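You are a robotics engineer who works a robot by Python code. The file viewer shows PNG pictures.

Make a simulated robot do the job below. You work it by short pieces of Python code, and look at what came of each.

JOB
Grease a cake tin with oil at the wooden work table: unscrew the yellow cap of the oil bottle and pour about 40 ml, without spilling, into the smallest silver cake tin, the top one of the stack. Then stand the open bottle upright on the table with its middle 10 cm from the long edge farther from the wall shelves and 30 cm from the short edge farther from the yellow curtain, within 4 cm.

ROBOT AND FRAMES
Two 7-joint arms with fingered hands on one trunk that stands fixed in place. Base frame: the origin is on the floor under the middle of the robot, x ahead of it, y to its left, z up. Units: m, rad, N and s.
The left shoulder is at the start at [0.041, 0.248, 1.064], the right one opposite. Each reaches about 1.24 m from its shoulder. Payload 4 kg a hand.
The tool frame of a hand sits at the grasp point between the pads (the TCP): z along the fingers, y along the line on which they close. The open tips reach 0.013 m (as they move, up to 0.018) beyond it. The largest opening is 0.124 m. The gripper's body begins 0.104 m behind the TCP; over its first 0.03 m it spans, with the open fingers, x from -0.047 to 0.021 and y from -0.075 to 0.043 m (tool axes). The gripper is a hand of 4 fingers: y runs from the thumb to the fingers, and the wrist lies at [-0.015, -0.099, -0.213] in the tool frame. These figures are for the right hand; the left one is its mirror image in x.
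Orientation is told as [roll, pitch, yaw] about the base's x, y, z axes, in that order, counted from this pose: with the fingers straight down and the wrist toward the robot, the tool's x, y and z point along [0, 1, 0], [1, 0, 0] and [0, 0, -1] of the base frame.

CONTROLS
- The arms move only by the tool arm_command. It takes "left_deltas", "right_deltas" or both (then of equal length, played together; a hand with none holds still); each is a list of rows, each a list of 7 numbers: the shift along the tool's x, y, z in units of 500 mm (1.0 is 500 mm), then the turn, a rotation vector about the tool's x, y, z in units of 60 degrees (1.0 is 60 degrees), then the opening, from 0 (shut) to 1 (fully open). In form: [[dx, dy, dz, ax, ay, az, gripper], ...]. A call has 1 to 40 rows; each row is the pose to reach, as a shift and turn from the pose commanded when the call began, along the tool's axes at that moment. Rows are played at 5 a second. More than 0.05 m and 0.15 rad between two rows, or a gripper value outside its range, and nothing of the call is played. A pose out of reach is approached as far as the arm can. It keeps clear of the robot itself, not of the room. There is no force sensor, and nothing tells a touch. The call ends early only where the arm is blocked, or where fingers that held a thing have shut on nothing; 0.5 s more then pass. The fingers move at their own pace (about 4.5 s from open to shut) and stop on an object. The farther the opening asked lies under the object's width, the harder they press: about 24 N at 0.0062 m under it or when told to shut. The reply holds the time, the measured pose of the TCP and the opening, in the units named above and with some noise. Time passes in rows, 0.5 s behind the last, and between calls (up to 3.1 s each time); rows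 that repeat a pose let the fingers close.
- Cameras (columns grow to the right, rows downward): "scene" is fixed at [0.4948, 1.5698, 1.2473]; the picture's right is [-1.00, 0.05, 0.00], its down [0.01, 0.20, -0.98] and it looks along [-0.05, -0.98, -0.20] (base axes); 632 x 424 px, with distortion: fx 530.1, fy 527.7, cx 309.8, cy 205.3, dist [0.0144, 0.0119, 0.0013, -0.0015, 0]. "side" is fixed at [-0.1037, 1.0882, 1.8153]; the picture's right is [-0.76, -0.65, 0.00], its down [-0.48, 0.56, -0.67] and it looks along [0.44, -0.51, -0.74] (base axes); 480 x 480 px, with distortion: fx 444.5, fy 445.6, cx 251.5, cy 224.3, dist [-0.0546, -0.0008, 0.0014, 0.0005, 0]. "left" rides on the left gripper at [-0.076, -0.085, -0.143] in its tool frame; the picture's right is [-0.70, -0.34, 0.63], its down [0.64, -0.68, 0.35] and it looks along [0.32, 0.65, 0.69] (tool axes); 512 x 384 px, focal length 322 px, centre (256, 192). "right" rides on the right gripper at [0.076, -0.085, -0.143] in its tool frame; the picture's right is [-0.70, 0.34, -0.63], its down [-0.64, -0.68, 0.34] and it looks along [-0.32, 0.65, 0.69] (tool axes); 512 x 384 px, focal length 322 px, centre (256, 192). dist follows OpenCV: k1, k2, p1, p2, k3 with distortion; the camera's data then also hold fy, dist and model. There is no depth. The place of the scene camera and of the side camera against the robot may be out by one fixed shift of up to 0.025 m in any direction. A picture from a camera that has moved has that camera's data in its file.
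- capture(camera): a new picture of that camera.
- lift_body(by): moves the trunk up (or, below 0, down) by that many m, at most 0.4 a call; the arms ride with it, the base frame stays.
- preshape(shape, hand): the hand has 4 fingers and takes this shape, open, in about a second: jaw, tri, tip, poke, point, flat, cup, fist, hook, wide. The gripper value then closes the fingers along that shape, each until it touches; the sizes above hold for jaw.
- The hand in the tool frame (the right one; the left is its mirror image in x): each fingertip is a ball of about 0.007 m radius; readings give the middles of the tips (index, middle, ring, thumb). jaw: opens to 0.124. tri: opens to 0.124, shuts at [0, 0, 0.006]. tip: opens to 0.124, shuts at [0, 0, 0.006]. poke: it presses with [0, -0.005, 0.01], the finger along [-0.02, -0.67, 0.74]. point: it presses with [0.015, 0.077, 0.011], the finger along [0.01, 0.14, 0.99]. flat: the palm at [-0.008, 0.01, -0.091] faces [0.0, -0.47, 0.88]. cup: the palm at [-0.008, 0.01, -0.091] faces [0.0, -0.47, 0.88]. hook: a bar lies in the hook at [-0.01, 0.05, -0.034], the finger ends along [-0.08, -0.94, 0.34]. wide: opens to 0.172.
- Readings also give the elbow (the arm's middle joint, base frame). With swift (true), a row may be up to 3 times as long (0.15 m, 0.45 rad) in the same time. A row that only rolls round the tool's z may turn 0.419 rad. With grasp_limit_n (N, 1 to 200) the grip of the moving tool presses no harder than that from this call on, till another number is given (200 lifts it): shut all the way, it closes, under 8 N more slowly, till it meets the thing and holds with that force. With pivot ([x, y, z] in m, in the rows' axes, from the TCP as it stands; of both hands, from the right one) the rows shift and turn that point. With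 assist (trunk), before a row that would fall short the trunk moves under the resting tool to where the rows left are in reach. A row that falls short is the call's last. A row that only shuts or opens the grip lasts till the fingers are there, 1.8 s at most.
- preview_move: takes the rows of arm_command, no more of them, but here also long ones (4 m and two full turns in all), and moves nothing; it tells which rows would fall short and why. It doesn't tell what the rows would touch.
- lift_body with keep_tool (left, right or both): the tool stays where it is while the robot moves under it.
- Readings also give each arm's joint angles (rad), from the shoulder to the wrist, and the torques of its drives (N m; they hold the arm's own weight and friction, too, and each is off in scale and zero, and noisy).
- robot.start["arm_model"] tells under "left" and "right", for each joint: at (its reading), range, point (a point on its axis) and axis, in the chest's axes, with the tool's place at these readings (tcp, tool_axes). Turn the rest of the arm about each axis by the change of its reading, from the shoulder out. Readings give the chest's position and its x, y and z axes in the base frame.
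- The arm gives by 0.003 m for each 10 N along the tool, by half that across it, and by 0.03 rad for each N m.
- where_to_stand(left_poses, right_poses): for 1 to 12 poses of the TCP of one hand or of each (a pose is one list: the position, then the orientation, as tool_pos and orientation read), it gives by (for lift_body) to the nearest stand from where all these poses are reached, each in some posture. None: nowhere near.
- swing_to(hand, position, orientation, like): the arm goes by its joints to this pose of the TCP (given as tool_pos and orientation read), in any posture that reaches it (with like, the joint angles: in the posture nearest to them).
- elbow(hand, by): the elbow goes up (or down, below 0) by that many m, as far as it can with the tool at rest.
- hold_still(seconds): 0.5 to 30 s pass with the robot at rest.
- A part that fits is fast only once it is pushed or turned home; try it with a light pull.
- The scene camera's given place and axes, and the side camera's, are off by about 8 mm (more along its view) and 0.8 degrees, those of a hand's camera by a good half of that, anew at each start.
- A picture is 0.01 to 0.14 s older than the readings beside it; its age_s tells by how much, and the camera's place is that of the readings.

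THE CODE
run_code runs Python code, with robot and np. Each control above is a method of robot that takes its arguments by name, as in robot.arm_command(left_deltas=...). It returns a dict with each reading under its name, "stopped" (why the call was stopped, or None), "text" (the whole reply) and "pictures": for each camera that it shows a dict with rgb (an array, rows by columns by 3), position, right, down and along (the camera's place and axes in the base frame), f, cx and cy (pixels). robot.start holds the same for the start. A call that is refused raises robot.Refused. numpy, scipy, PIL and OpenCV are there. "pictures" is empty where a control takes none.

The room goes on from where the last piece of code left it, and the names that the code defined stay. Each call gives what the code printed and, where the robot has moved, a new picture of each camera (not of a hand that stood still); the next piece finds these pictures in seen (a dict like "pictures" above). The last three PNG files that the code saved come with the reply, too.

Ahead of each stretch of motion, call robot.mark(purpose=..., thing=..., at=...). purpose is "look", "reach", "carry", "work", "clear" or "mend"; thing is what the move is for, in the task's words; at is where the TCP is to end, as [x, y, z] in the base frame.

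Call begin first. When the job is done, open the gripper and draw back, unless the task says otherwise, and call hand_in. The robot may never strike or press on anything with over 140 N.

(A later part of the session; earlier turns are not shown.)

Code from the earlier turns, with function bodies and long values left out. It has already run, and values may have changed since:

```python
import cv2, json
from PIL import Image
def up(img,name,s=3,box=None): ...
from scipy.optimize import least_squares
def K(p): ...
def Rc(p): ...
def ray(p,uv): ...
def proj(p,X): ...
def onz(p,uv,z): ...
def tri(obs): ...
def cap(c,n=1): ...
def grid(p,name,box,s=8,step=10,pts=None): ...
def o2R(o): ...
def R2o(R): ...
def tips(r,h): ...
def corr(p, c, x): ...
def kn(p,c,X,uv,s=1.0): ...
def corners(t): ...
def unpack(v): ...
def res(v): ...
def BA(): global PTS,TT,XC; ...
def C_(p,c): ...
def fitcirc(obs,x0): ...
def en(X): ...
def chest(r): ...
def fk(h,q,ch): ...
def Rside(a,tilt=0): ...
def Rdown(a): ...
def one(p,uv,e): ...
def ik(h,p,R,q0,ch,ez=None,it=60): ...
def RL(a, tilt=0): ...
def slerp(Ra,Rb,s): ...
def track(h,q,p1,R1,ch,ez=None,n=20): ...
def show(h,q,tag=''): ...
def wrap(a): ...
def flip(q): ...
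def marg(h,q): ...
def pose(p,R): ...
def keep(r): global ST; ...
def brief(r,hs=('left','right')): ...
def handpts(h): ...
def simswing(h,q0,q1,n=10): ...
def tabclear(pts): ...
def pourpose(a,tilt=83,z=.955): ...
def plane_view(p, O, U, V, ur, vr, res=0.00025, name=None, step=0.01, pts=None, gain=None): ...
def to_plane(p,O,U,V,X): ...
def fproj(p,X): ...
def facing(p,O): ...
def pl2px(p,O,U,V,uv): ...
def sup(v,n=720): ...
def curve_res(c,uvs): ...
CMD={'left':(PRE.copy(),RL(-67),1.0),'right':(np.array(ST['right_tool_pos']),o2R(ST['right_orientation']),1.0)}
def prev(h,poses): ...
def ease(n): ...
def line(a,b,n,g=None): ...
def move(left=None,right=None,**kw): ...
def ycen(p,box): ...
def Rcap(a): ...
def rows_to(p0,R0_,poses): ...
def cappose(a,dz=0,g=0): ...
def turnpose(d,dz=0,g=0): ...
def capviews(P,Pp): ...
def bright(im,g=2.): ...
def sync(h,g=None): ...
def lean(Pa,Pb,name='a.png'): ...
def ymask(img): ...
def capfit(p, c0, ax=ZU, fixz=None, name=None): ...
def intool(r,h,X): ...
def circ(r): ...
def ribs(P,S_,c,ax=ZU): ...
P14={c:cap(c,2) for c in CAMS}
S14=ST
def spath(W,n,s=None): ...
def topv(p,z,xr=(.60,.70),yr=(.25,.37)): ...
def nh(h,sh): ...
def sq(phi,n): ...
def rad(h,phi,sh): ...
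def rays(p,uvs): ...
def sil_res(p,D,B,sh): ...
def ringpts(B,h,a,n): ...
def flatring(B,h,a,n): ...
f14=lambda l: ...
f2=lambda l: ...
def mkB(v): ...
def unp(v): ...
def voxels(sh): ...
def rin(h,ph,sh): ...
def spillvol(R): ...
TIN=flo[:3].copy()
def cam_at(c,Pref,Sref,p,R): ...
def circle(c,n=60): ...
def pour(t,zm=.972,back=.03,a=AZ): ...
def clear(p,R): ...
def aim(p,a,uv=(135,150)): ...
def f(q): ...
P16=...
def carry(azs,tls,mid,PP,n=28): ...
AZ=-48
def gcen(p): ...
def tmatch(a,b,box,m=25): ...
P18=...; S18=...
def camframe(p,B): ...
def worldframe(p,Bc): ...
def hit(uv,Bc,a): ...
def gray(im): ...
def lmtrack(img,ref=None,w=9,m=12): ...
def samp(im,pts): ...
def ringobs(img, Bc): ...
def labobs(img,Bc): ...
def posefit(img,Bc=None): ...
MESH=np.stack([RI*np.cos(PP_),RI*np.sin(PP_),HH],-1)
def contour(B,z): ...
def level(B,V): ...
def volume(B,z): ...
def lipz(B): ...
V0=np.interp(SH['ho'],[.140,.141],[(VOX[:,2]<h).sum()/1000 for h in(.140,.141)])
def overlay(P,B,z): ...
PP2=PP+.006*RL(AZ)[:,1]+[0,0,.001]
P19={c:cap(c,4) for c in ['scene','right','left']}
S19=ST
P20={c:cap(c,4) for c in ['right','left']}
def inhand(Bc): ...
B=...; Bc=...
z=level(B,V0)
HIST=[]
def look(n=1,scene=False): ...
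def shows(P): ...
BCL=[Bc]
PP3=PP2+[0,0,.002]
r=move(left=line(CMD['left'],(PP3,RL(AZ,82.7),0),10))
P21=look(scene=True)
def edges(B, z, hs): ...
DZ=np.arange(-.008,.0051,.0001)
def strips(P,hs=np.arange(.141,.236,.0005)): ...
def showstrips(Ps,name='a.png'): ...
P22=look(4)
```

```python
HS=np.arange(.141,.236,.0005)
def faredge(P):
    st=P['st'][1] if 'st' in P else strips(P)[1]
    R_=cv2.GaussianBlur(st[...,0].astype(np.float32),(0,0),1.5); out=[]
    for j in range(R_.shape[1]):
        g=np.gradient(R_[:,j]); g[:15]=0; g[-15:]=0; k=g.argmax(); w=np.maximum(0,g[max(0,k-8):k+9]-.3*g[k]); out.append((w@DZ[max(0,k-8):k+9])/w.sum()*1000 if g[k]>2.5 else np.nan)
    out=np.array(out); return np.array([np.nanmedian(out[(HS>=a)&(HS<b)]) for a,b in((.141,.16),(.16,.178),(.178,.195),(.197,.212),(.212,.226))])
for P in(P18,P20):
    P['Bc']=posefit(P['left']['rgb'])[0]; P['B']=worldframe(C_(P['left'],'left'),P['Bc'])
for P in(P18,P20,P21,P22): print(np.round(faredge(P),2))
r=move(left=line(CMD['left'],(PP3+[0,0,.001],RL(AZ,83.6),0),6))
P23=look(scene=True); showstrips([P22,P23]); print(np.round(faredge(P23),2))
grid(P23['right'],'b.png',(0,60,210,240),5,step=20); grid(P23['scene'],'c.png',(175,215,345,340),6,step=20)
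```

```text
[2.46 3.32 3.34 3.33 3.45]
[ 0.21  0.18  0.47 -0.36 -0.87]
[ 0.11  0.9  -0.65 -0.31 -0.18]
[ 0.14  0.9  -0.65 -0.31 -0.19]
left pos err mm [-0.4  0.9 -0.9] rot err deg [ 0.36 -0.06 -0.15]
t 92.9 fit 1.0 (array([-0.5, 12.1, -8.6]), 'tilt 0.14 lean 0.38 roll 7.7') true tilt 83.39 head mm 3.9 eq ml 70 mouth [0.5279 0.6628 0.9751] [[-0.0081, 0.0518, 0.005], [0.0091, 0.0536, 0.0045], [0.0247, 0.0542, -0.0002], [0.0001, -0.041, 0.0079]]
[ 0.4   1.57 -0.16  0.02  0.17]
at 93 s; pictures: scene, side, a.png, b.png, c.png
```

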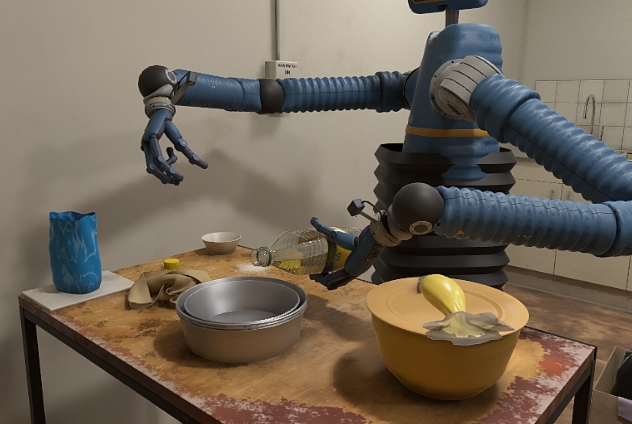

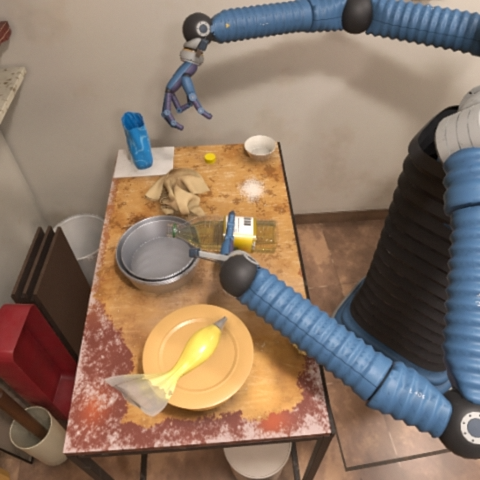

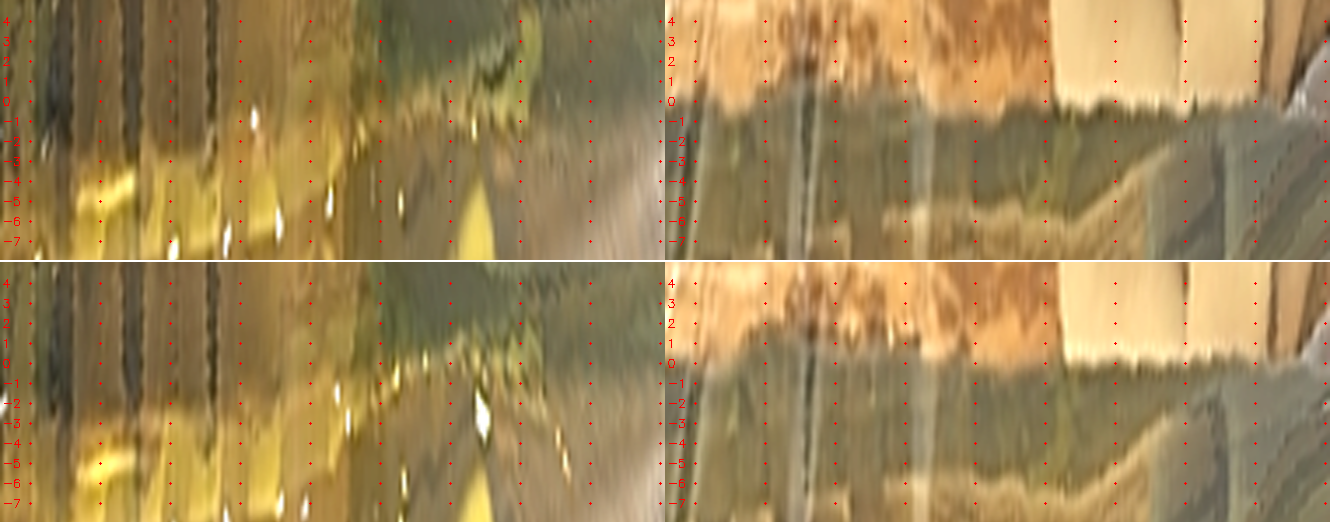

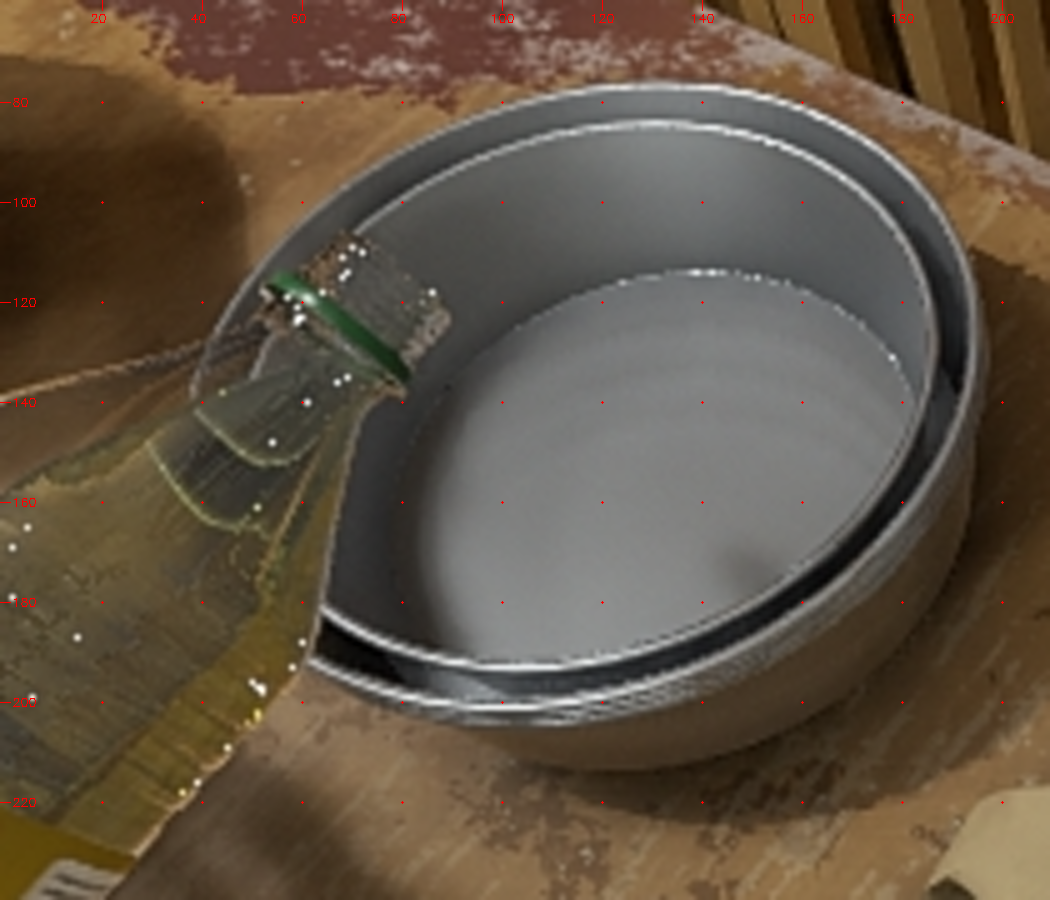

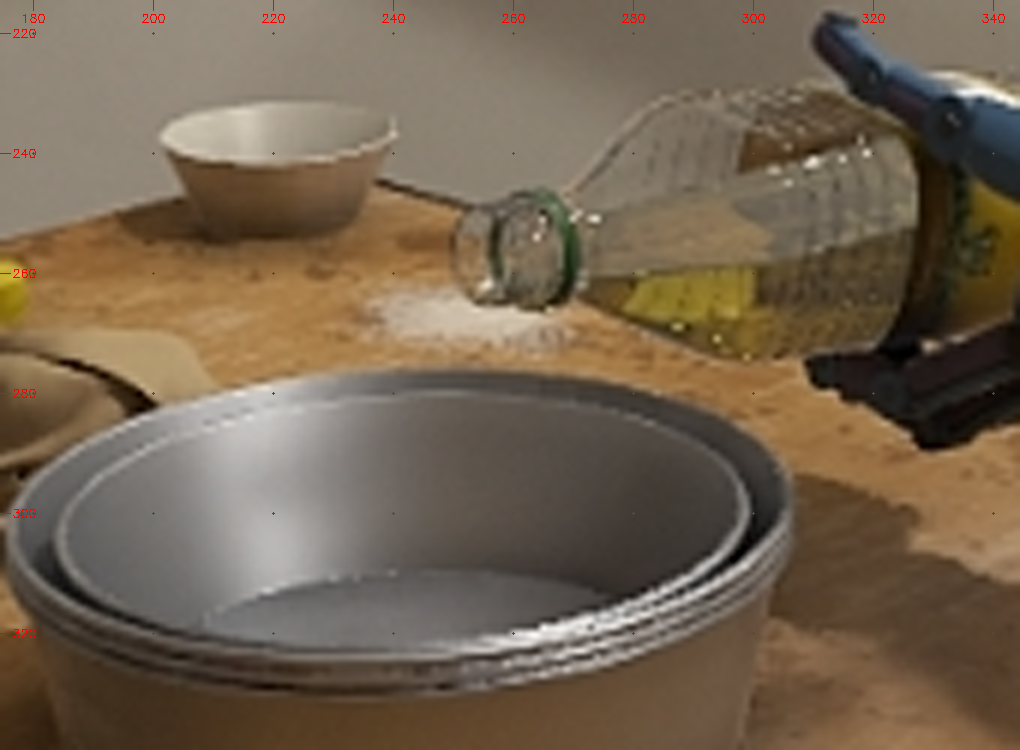

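```python
P24=look(8,True); print(np.round(faredge(P24),2))
def enh(im,k=3):
    f=im.astype(float); m=f.mean(-1,keepdims=True); return np.clip((m+(f-m)*k-100)*1.5+128,0,255).astype(np.uint8)
Image.fromarray(np.hstack([cv2.resize(enh(P['left']['rgb'][:130,390:],2),None,fx=6,fy=6,interpolation=cv2.INTER_CUBIC) for P in(P22,P24)])).save('a.png')
Image.fromarray(np.hstack([cv2.resize(enh(P['right']['rgb'][95:175,25:105]),None,fx=9,fy=9,interpolation=cv2.INTER_CUBIC) for P in(P22,P24)])).save('b.png')
up(enh(P24['scene']['rgb'],2),'c.png',14,(235,230,300,290))
```

```text
t 92.9 fit 1.0 (array([-0.5, 12.1, -8.6]), 'tilt 0.15 lean 0.38 roll 7.7') true tilt 83.40 head mm 3.9 eq ml 70 mouth [0.5279 0.6628 0.9751] [[-0.0081, 0.0518, 0.005], [0.0091, 0.0536, 0.0045], [0.0247, 0.0542, -0.0002], [0.0001, -0.041, 0.0079]]
[ 0.42  1.56 -0.15  0.03  0.18]
at 93 s; pictures: a.png, b.png, c.png
```

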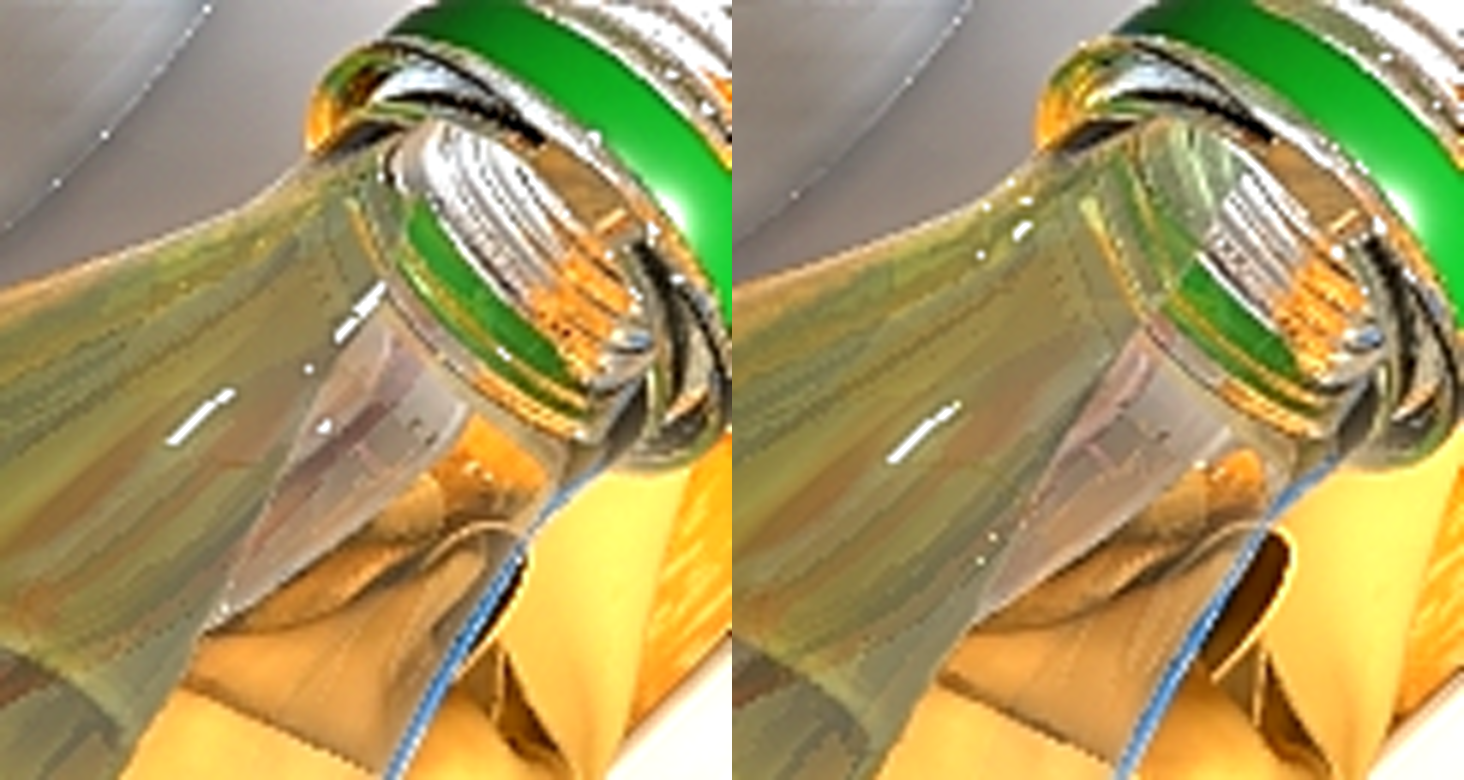

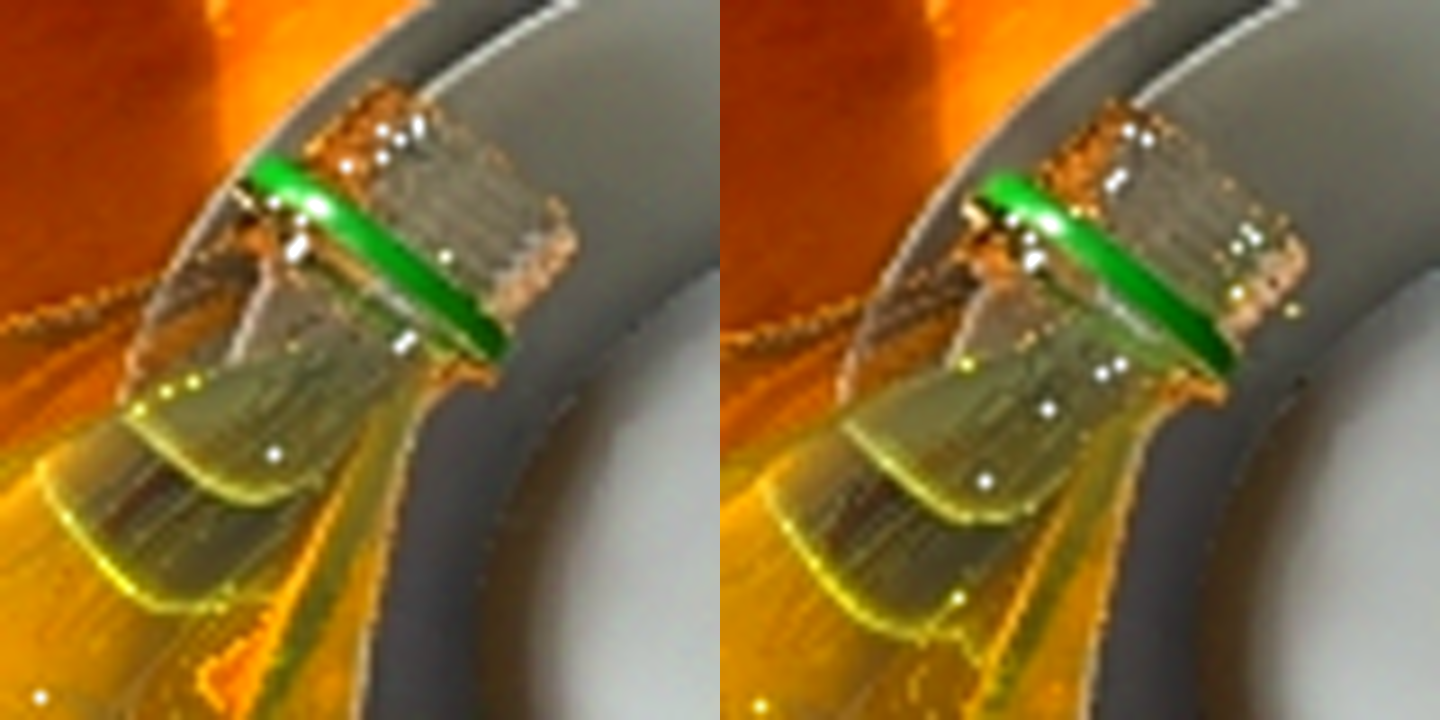

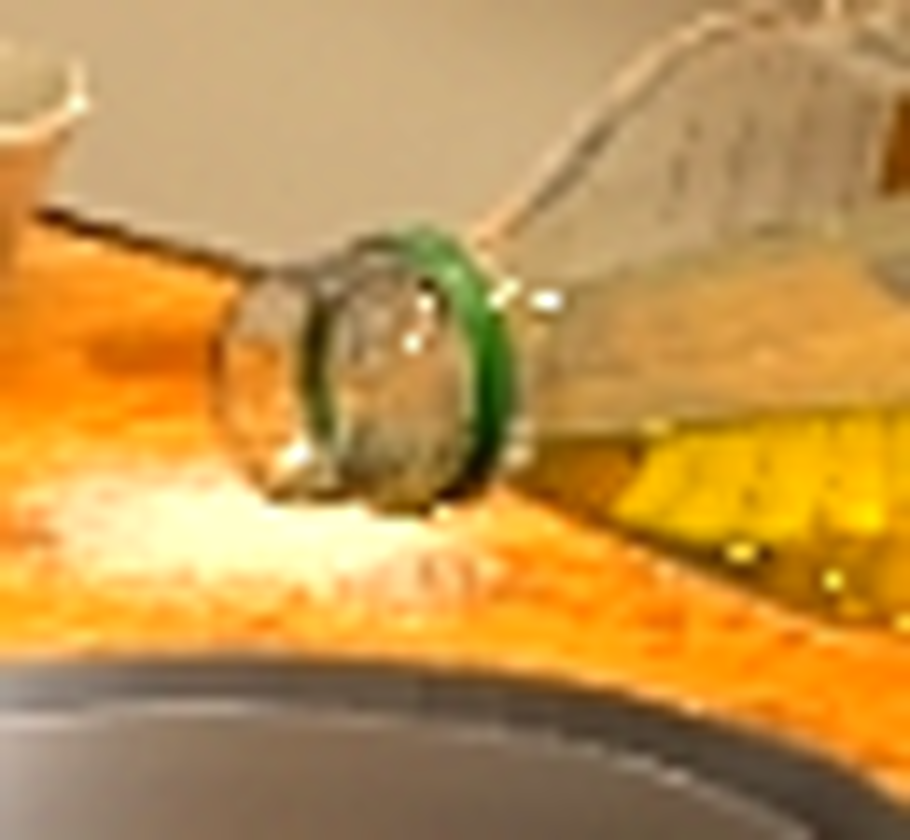

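```python
def report(P,refs):
    showstrips(refs+[P]); d=faredge(P); print(np.round(d,2),'drop mm vs 22/24: %.2f %.2f'%(np.nanmean(faredge(P22)-d),np.nanmean(faredge(P24)-d)))
    a=grid(P['right'],'b.png',(30,70,200,215),5,step=20); b=grid(enh(P['right']['rgb'],4),'b.png',(30,70,200,215),5,step=20); Image.fromarray(np.hstack([a,b])).save('b.png')
    a=grid(P['scene'],'c.png',(175,225,315,340),6,step=20); b=grid(enh(P['left']['rgb'],2),'c.png',(240,0,512,230),3,step=20); Image.fromarray(np.hstack([a,b])).save('c.png')
r=move(left=line(CMD['left'],(PP3+[0,0,.002],RL(AZ,84.6),0),5))
P25=look(scene=True); report(P25,[P22,P24])
```

```text
left pos err mm [ 0.2  1.3 -0.5] rot err deg [0.01 0.04 0.01]
t 94.4 fit 0.51 (array([-0.6, 12.2, -8.7]), 'tilt 0.30 lean 0.32 roll 7.4') true tilt 84.87 head mm 7.8 eq ml 143 mouth [0.5286 0.6634 0.9708] [[-0.0081, 0.0518, 0.005], [0.0091, 0.0536, 0.0045], [0.0247, 0.0542, -0.0002], [0.0001, -0.041, 0.0079]]
[-0.35  0.74  0.66 -0.69 -0.4 ] drop mm vs 22/24: -0.02 0.42
at 96 s; pictures: scene, side, a.png, b.png, c.png
```

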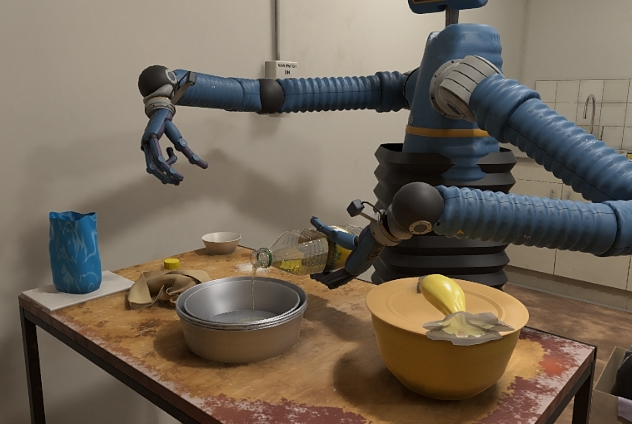

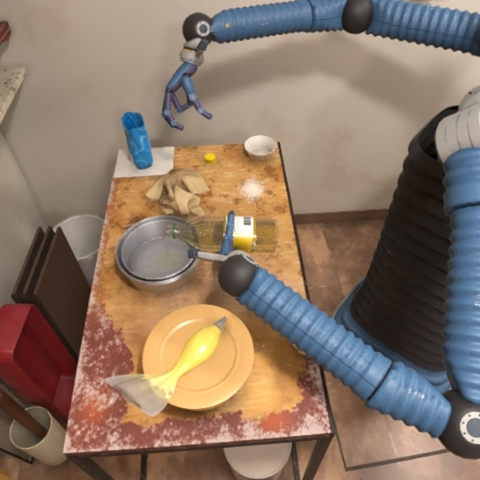

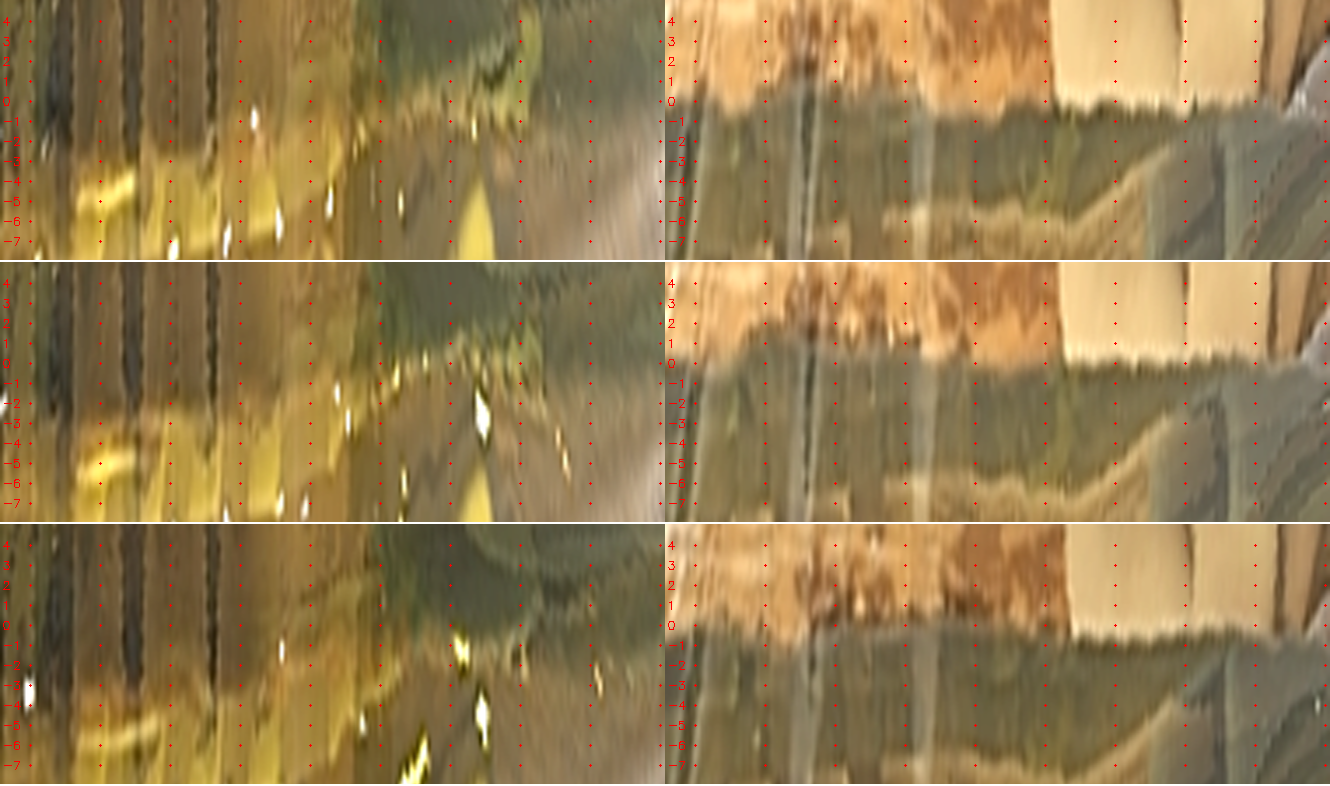

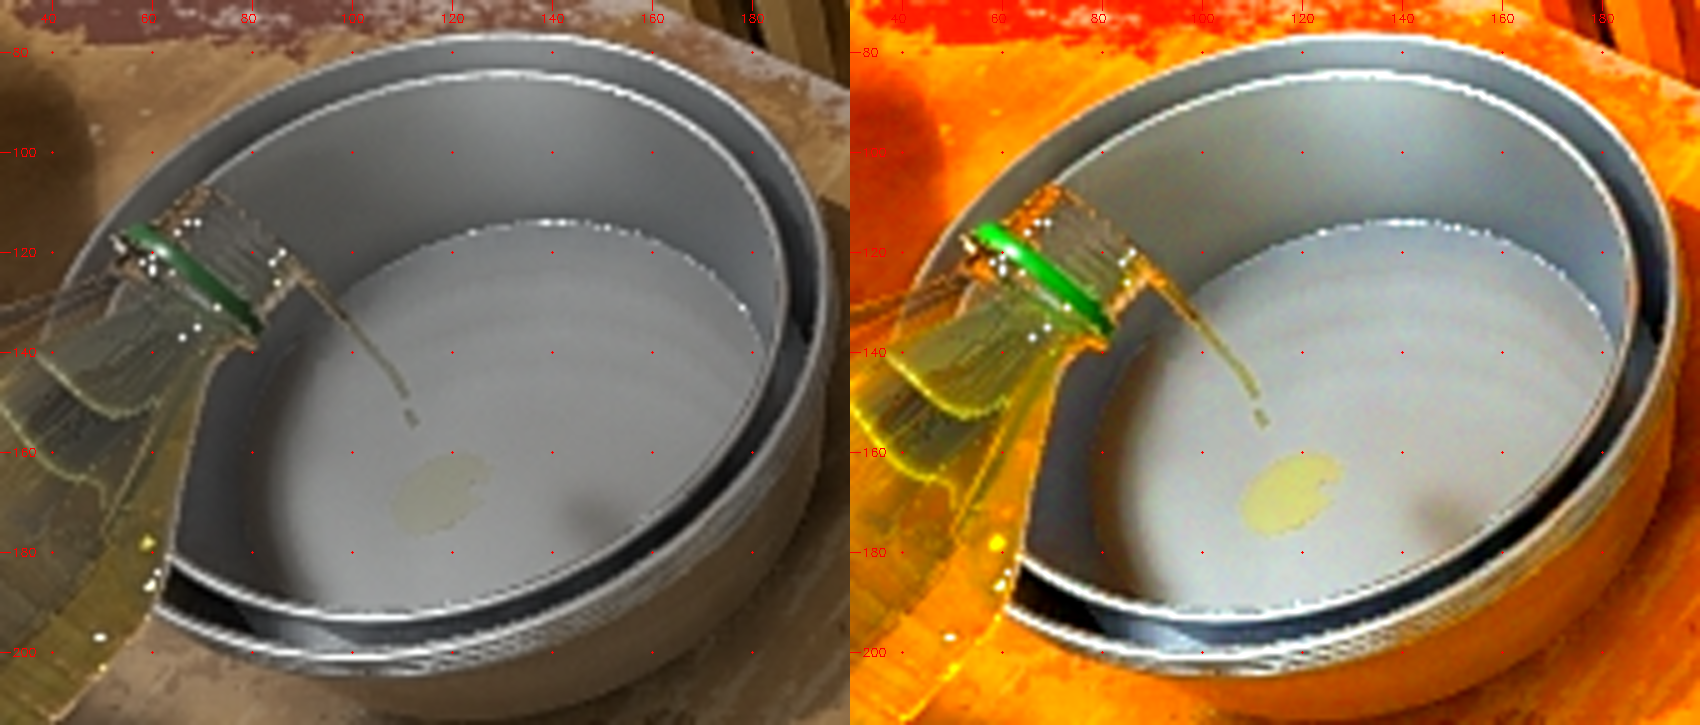

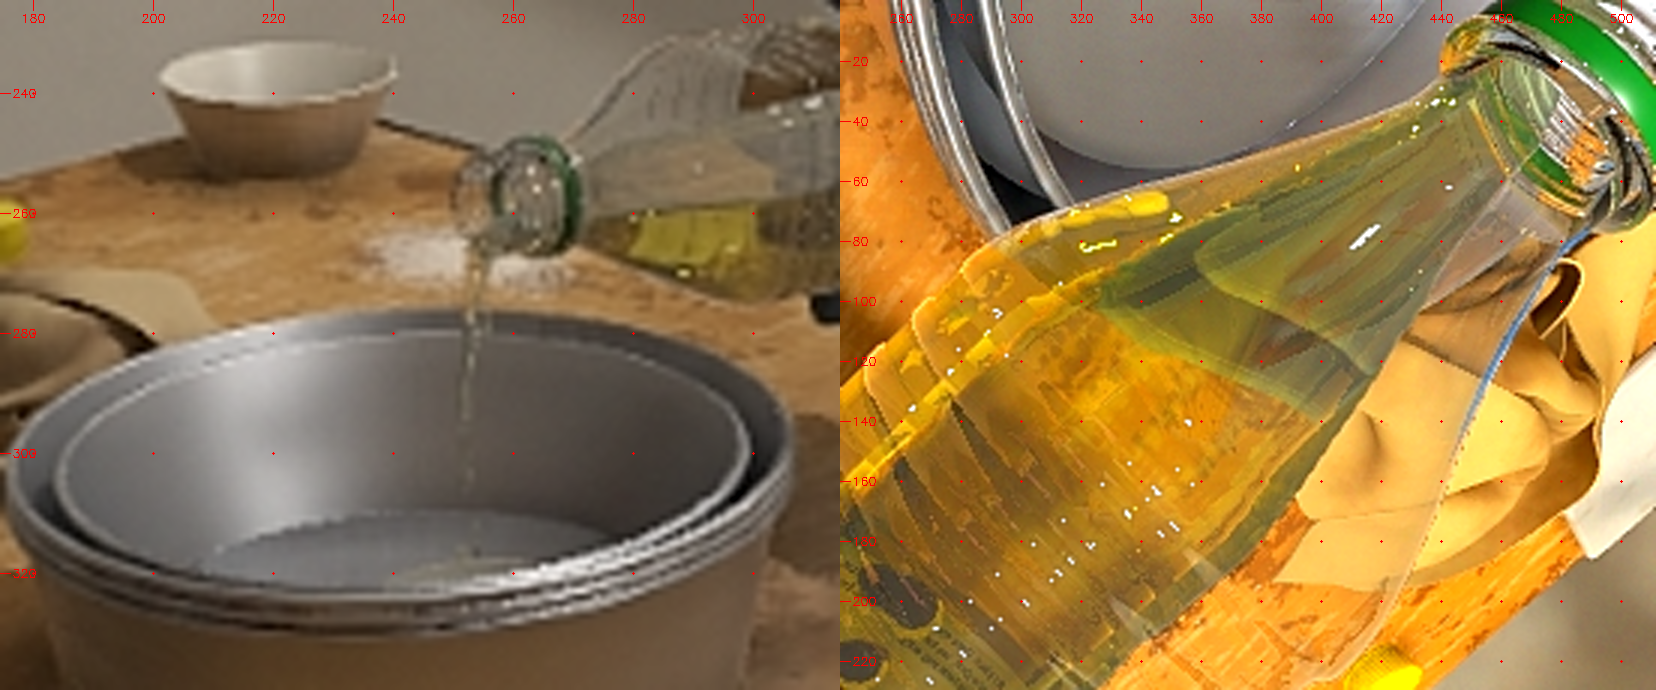

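```python
import time
B=P25['B']; z=level(B,V0); p=C_(P25['left'],'left'); hq=np.arange(.2005,.2245,.001)
MQ=np.array([fproj(p,edges(B,z+d,hq)[1]) for d in DZ[15:]]).astype(np.float32); MLMM=(volume(B,z)-volume(B,z-.002))/2
def quick(img):
    R_=cv2.GaussianBlur(cv2.remap(img[...,0].astype(np.float32),MQ[...,0],MQ[...,1],cv2.INTER_CUBIC),(0,0),1.5); g=np.gradient(R_,axis=0); g[:5]=0; g[-30:]=0
    w=np.maximum(0,g-.5*g.max(0)); return np.median((DZ[15:]@w)/w.sum(0))*1000
q25=quick(P25['left']['rgb']); ZERO=q25+.28
back=line(CMD['left'],(PP3+[0,0,.001],RL(AZ,82.3),0),4)
SEQ=[]; t0=time.time()
for i in range(7):
    pl_=robot.capture(camera='left')['pictures']['left']; ml=(ZERO-quick(pl_['rgb']))*MLMM; SEQ.append(['left',time.time()-t0,pl_,ml])
    if ml>=34 or i==6: break
    pr_=robot.capture(camera='right')['pictures']['right']; SEQ.append(['right',time.time()-t0,pr_,None])
r=move(left=back)
print(q25,MLMM,[(s[0],round(s[1],2),None if s[3] is None else round(s[3],1)) for s in SEQ])
P26=look(2,scene=True); report(P26,[P22,P24])
rs=[P25['right']]+[s[2] for s in SEQ if s[0]=='right']+[P26['right']]; rs+=[rs[-1]]*(-len(rs)%4)
ims=[cv2.resize(enh(p['rgb'][90:205,60:195],3),None,fx=3,fy=3,interpolation=cv2.INTER_CUBIC) for p in rs]
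Image.fromarray(np.vstack([np.hstack(ims[i:i+4]) for i in range(0,len(ims),4)])).save('b.png')
```

```text
left pos err mm [-0.3  0.6 -0.3] rot err deg [ 0.18 -0.18 -0.28]
-0.5675788988574776 18.331999999999994 [('left', 66.98, np.float64(25.0)), ('right', 76.29, None), ('left', 87.11, np.float64(26.4)), ('right', 96.4, None), ('left', 106.06, np.float64(26.3)), ('right', 114.65, None), ('left', 123.62, np.float64(28.9)), ('right', 132.81, None), ('left', 143.08, np.float64(37.9))]
t 103.7 fit 0.65 (array([-0.6, 12.2, -8.6]), 'tilt 0.22 lean 0.41 roll 7.5') true tilt 82.14 head mm 0.5 eq ml 9 mouth [0.5278 0.6623 0.9792] [[-0.0081, 0.0518, 0.005], [0.0091, 0.0536, 0.0045], [0.0247, 0.0542, -0.0002], [0.0001, -0.041, 0.0079]]
[-2.4  -2.21 -2.16 -2.59 -3.02] drop mm vs 22/24: 2.45 2.89
at 104 s; pictures: scene, side, a.png, c.png, b.png
```

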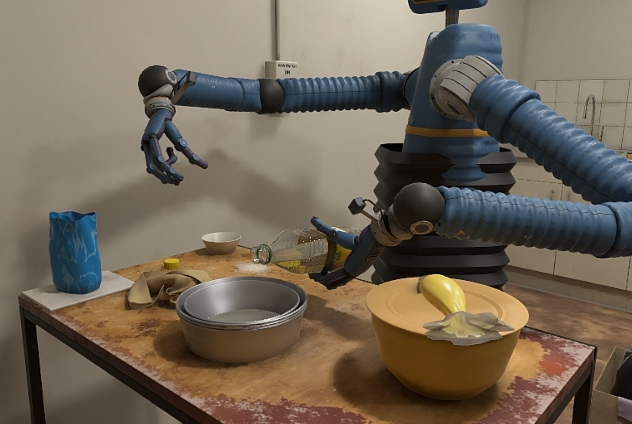

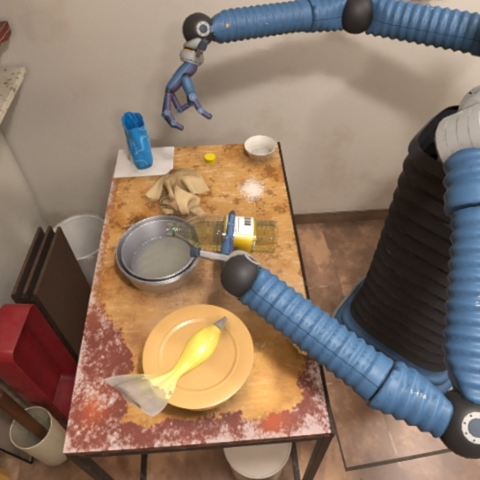

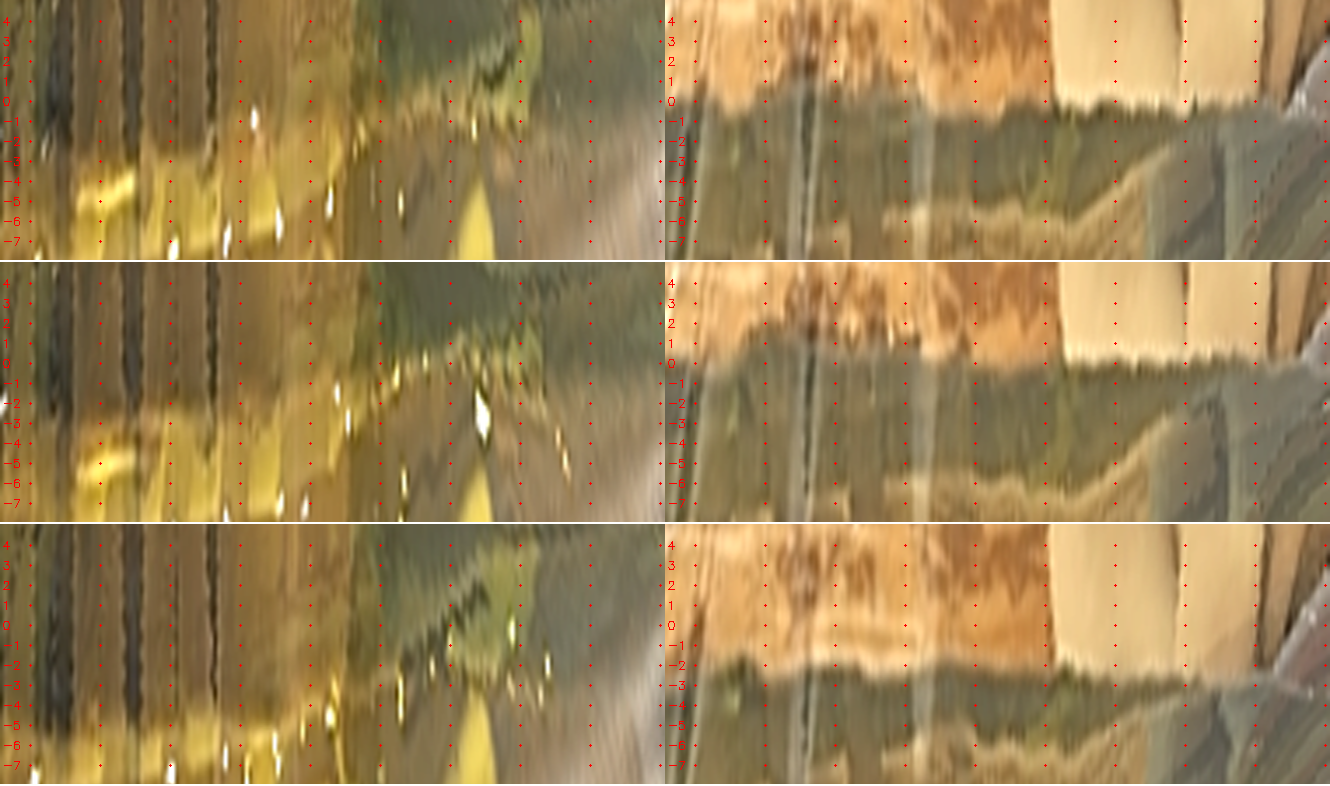

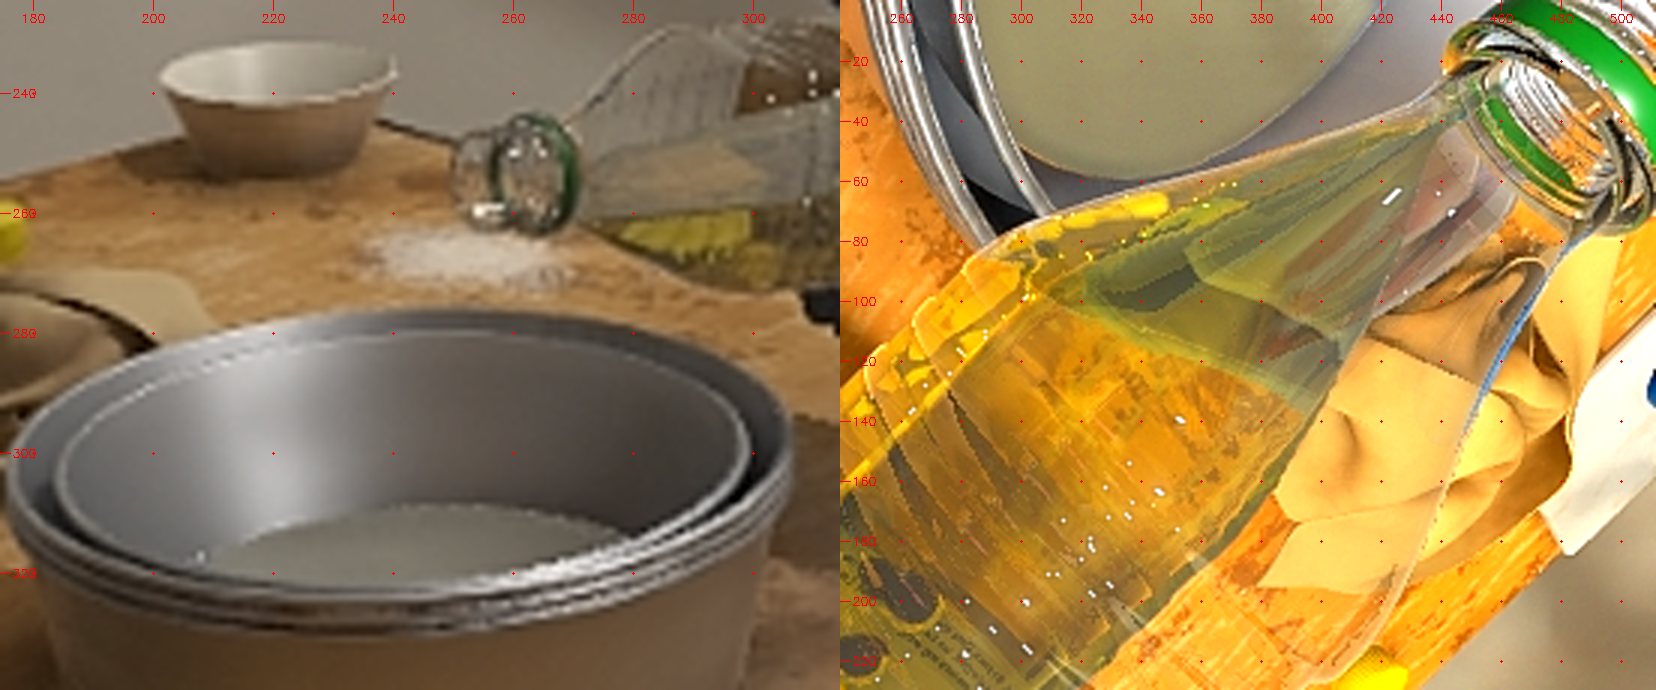

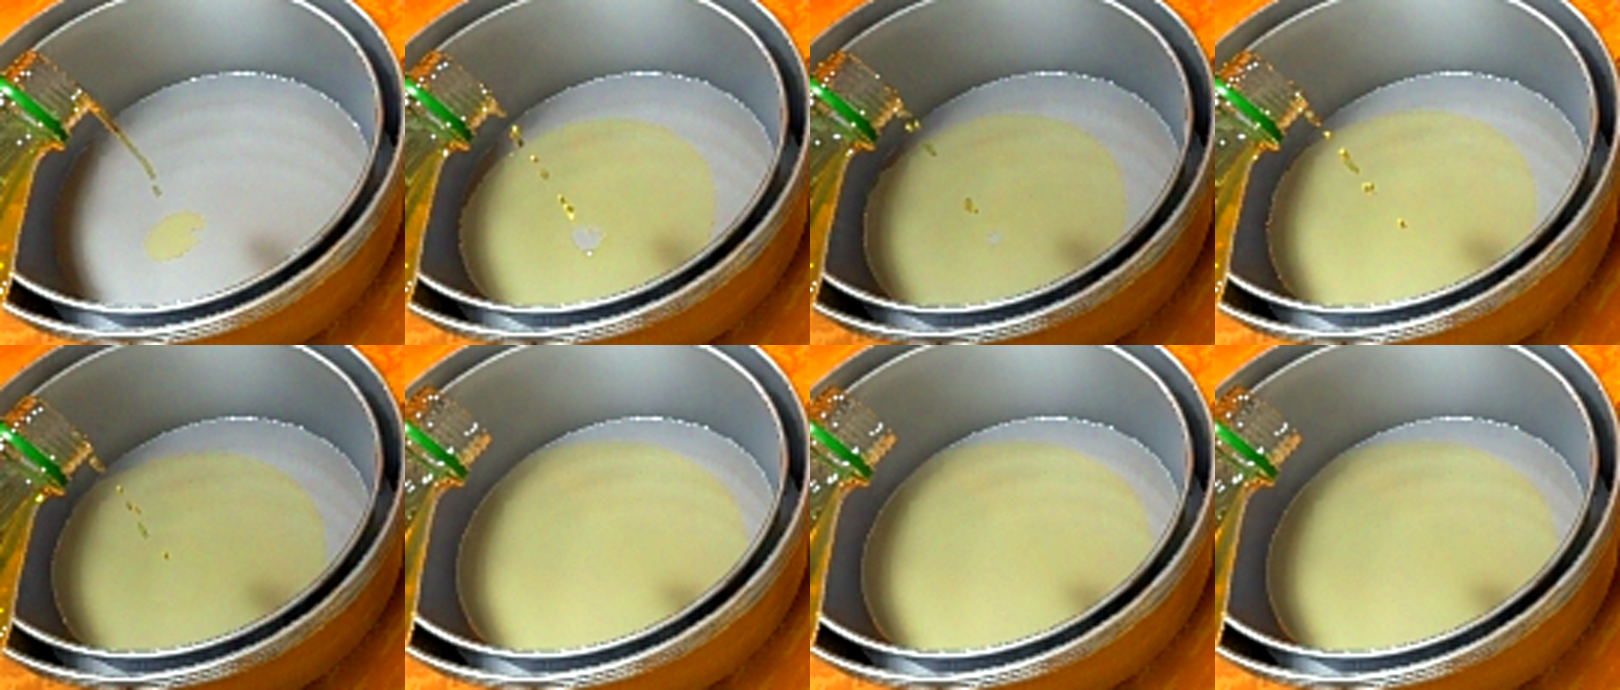

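```python
PS=[]
for s_ in SEQ:
    if s_[0]=='left':
        P={'left':s_[2]}; P['Bc'],e,cc=posefit(s_[2]['rgb'],BCL[0]); P['B']=worldframe(C_(P['left'],'left'),P['Bc']); PS.append(P)
showstrips(PS+[P26])
for P in [P22,P24,P25]+PS+[P26]:
    d=faredge(P); print(inhand(P['Bc']),'%.2f'%np.degrees(np.arccos(P['B'][1][2,2])),np.round(d,2),'%.2f'%np.nanmean(d))
def puddle(p):
    im=plane_view(C_(p,'right'),TIN,np.array([1.,0,0]),np.array([0,1.,0]),(-.1,.1),(-.1,.1),.0005,step=None).astype(np.float32)
    y=cv2.GaussianBlur((im[...,1]-im[...,2])/(im[...,1]+1),(0,0),2); xx,yy=np.meshgrid(np.arange(-.1,.1,.0005),np.arange(.1,-.1,-.0005))
    m=(y>.045).astype(np.uint8); ed=(m-cv2.erode(m,np.ones((3,3),np.uint8)))>0; ed&=(np.hypot(xx,yy)<.077)&(yy>-.025)&(xx>-.04)
    s=least_squares(lambda v:np.hypot(xx[ed]-v[0],yy[ed]-v[1])-v[2],[-.01,-.01,.06],loss='soft_l1',f_scale=.001); return s.x,np.pi*s.x[2]**2*1e4,np.median(y[170:230,200:240])
for p in rs[1:6]: print(puddle(p))
```

```text
(array([-0.5, 12. , -8.6]), 'tilt 0.16 lean 0.48 roll 7.9') 82.50 [ 0.14  0.9  -0.65 -0.31 -0.19] -0.02
(array([-0.5, 12.1, -8.6]), 'tilt 0.15 lean 0.38 roll 7.7') 83.40 [ 0.42  1.56 -0.15  0.03  0.18] 0.41
(array([-0.6, 12.2, -8.7]), 'tilt 0.30 lean 0.32 roll 7.4') 84.87 [-0.35  0.74  0.66 -0.69 -0.4 ] -0.01
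(array([-0.6, 12.2, -8.7]), 'tilt 0.27 lean 0.34 roll 7.4') 84.83 [-1.13 -0.29 -1.45 -1.8  -1.33] -1.20
(array([-0.6, 12.2, -8.7]), 'tilt 0.27 lean 0.33 roll 7.4') 84.83 [-1.21 -0.07 -1.45 -1.87 -1.42] -1.20
(array([-0.6, 12.2, -8.7]), 'tilt 0.28 lean 0.36 roll 7.4') 84.83 [-1.22  0.01 -0.89 -2.01 -1.47] -1.12
(array([-0.6, 12.2, -8.7]), 'tilt 0.28 lean 0.37 roll 7.4') 84.84 [-1.69  0.05 -1.25 -2.04 -1.69] -1.32
(array([-0.6, 12.2, -8.7]), 'tilt 0.28 lean 0.35 roll 7.4') 84.83 [-2.34 -2.1  -2.44 -2.42 -2.53] -2.37
(array([-0.6, 12.2, -8.6]), 'tilt 0.22 lean 0.41 roll 7.5') 82.14 [-2.4  -2.21 -2.16 -2.59 -3.02] -2.48
(array([-0.0012,  0.0032,  0.0473]), np.float64(70.32644763933034), np.float32(0.110807575))
(array([-0.0187, -0.0135,  0.0703]), np.float64(155.07873406779177), np.float32(0.110771306))
(array([-0.0196, -0.0154,  0.0746]), np.float64(174.78816880734425), np.float32(0.109198205))
(array([-0.0205, -0.0163,  0.0779]), np.float64(190.59827100936317), np.float32(0.110614255))
(array([-0.0243, -0.0209,  0.0909]), np.float64(259.50262318242216), np.float32(0.10945541))
at 104 s; pictures: a.png
```

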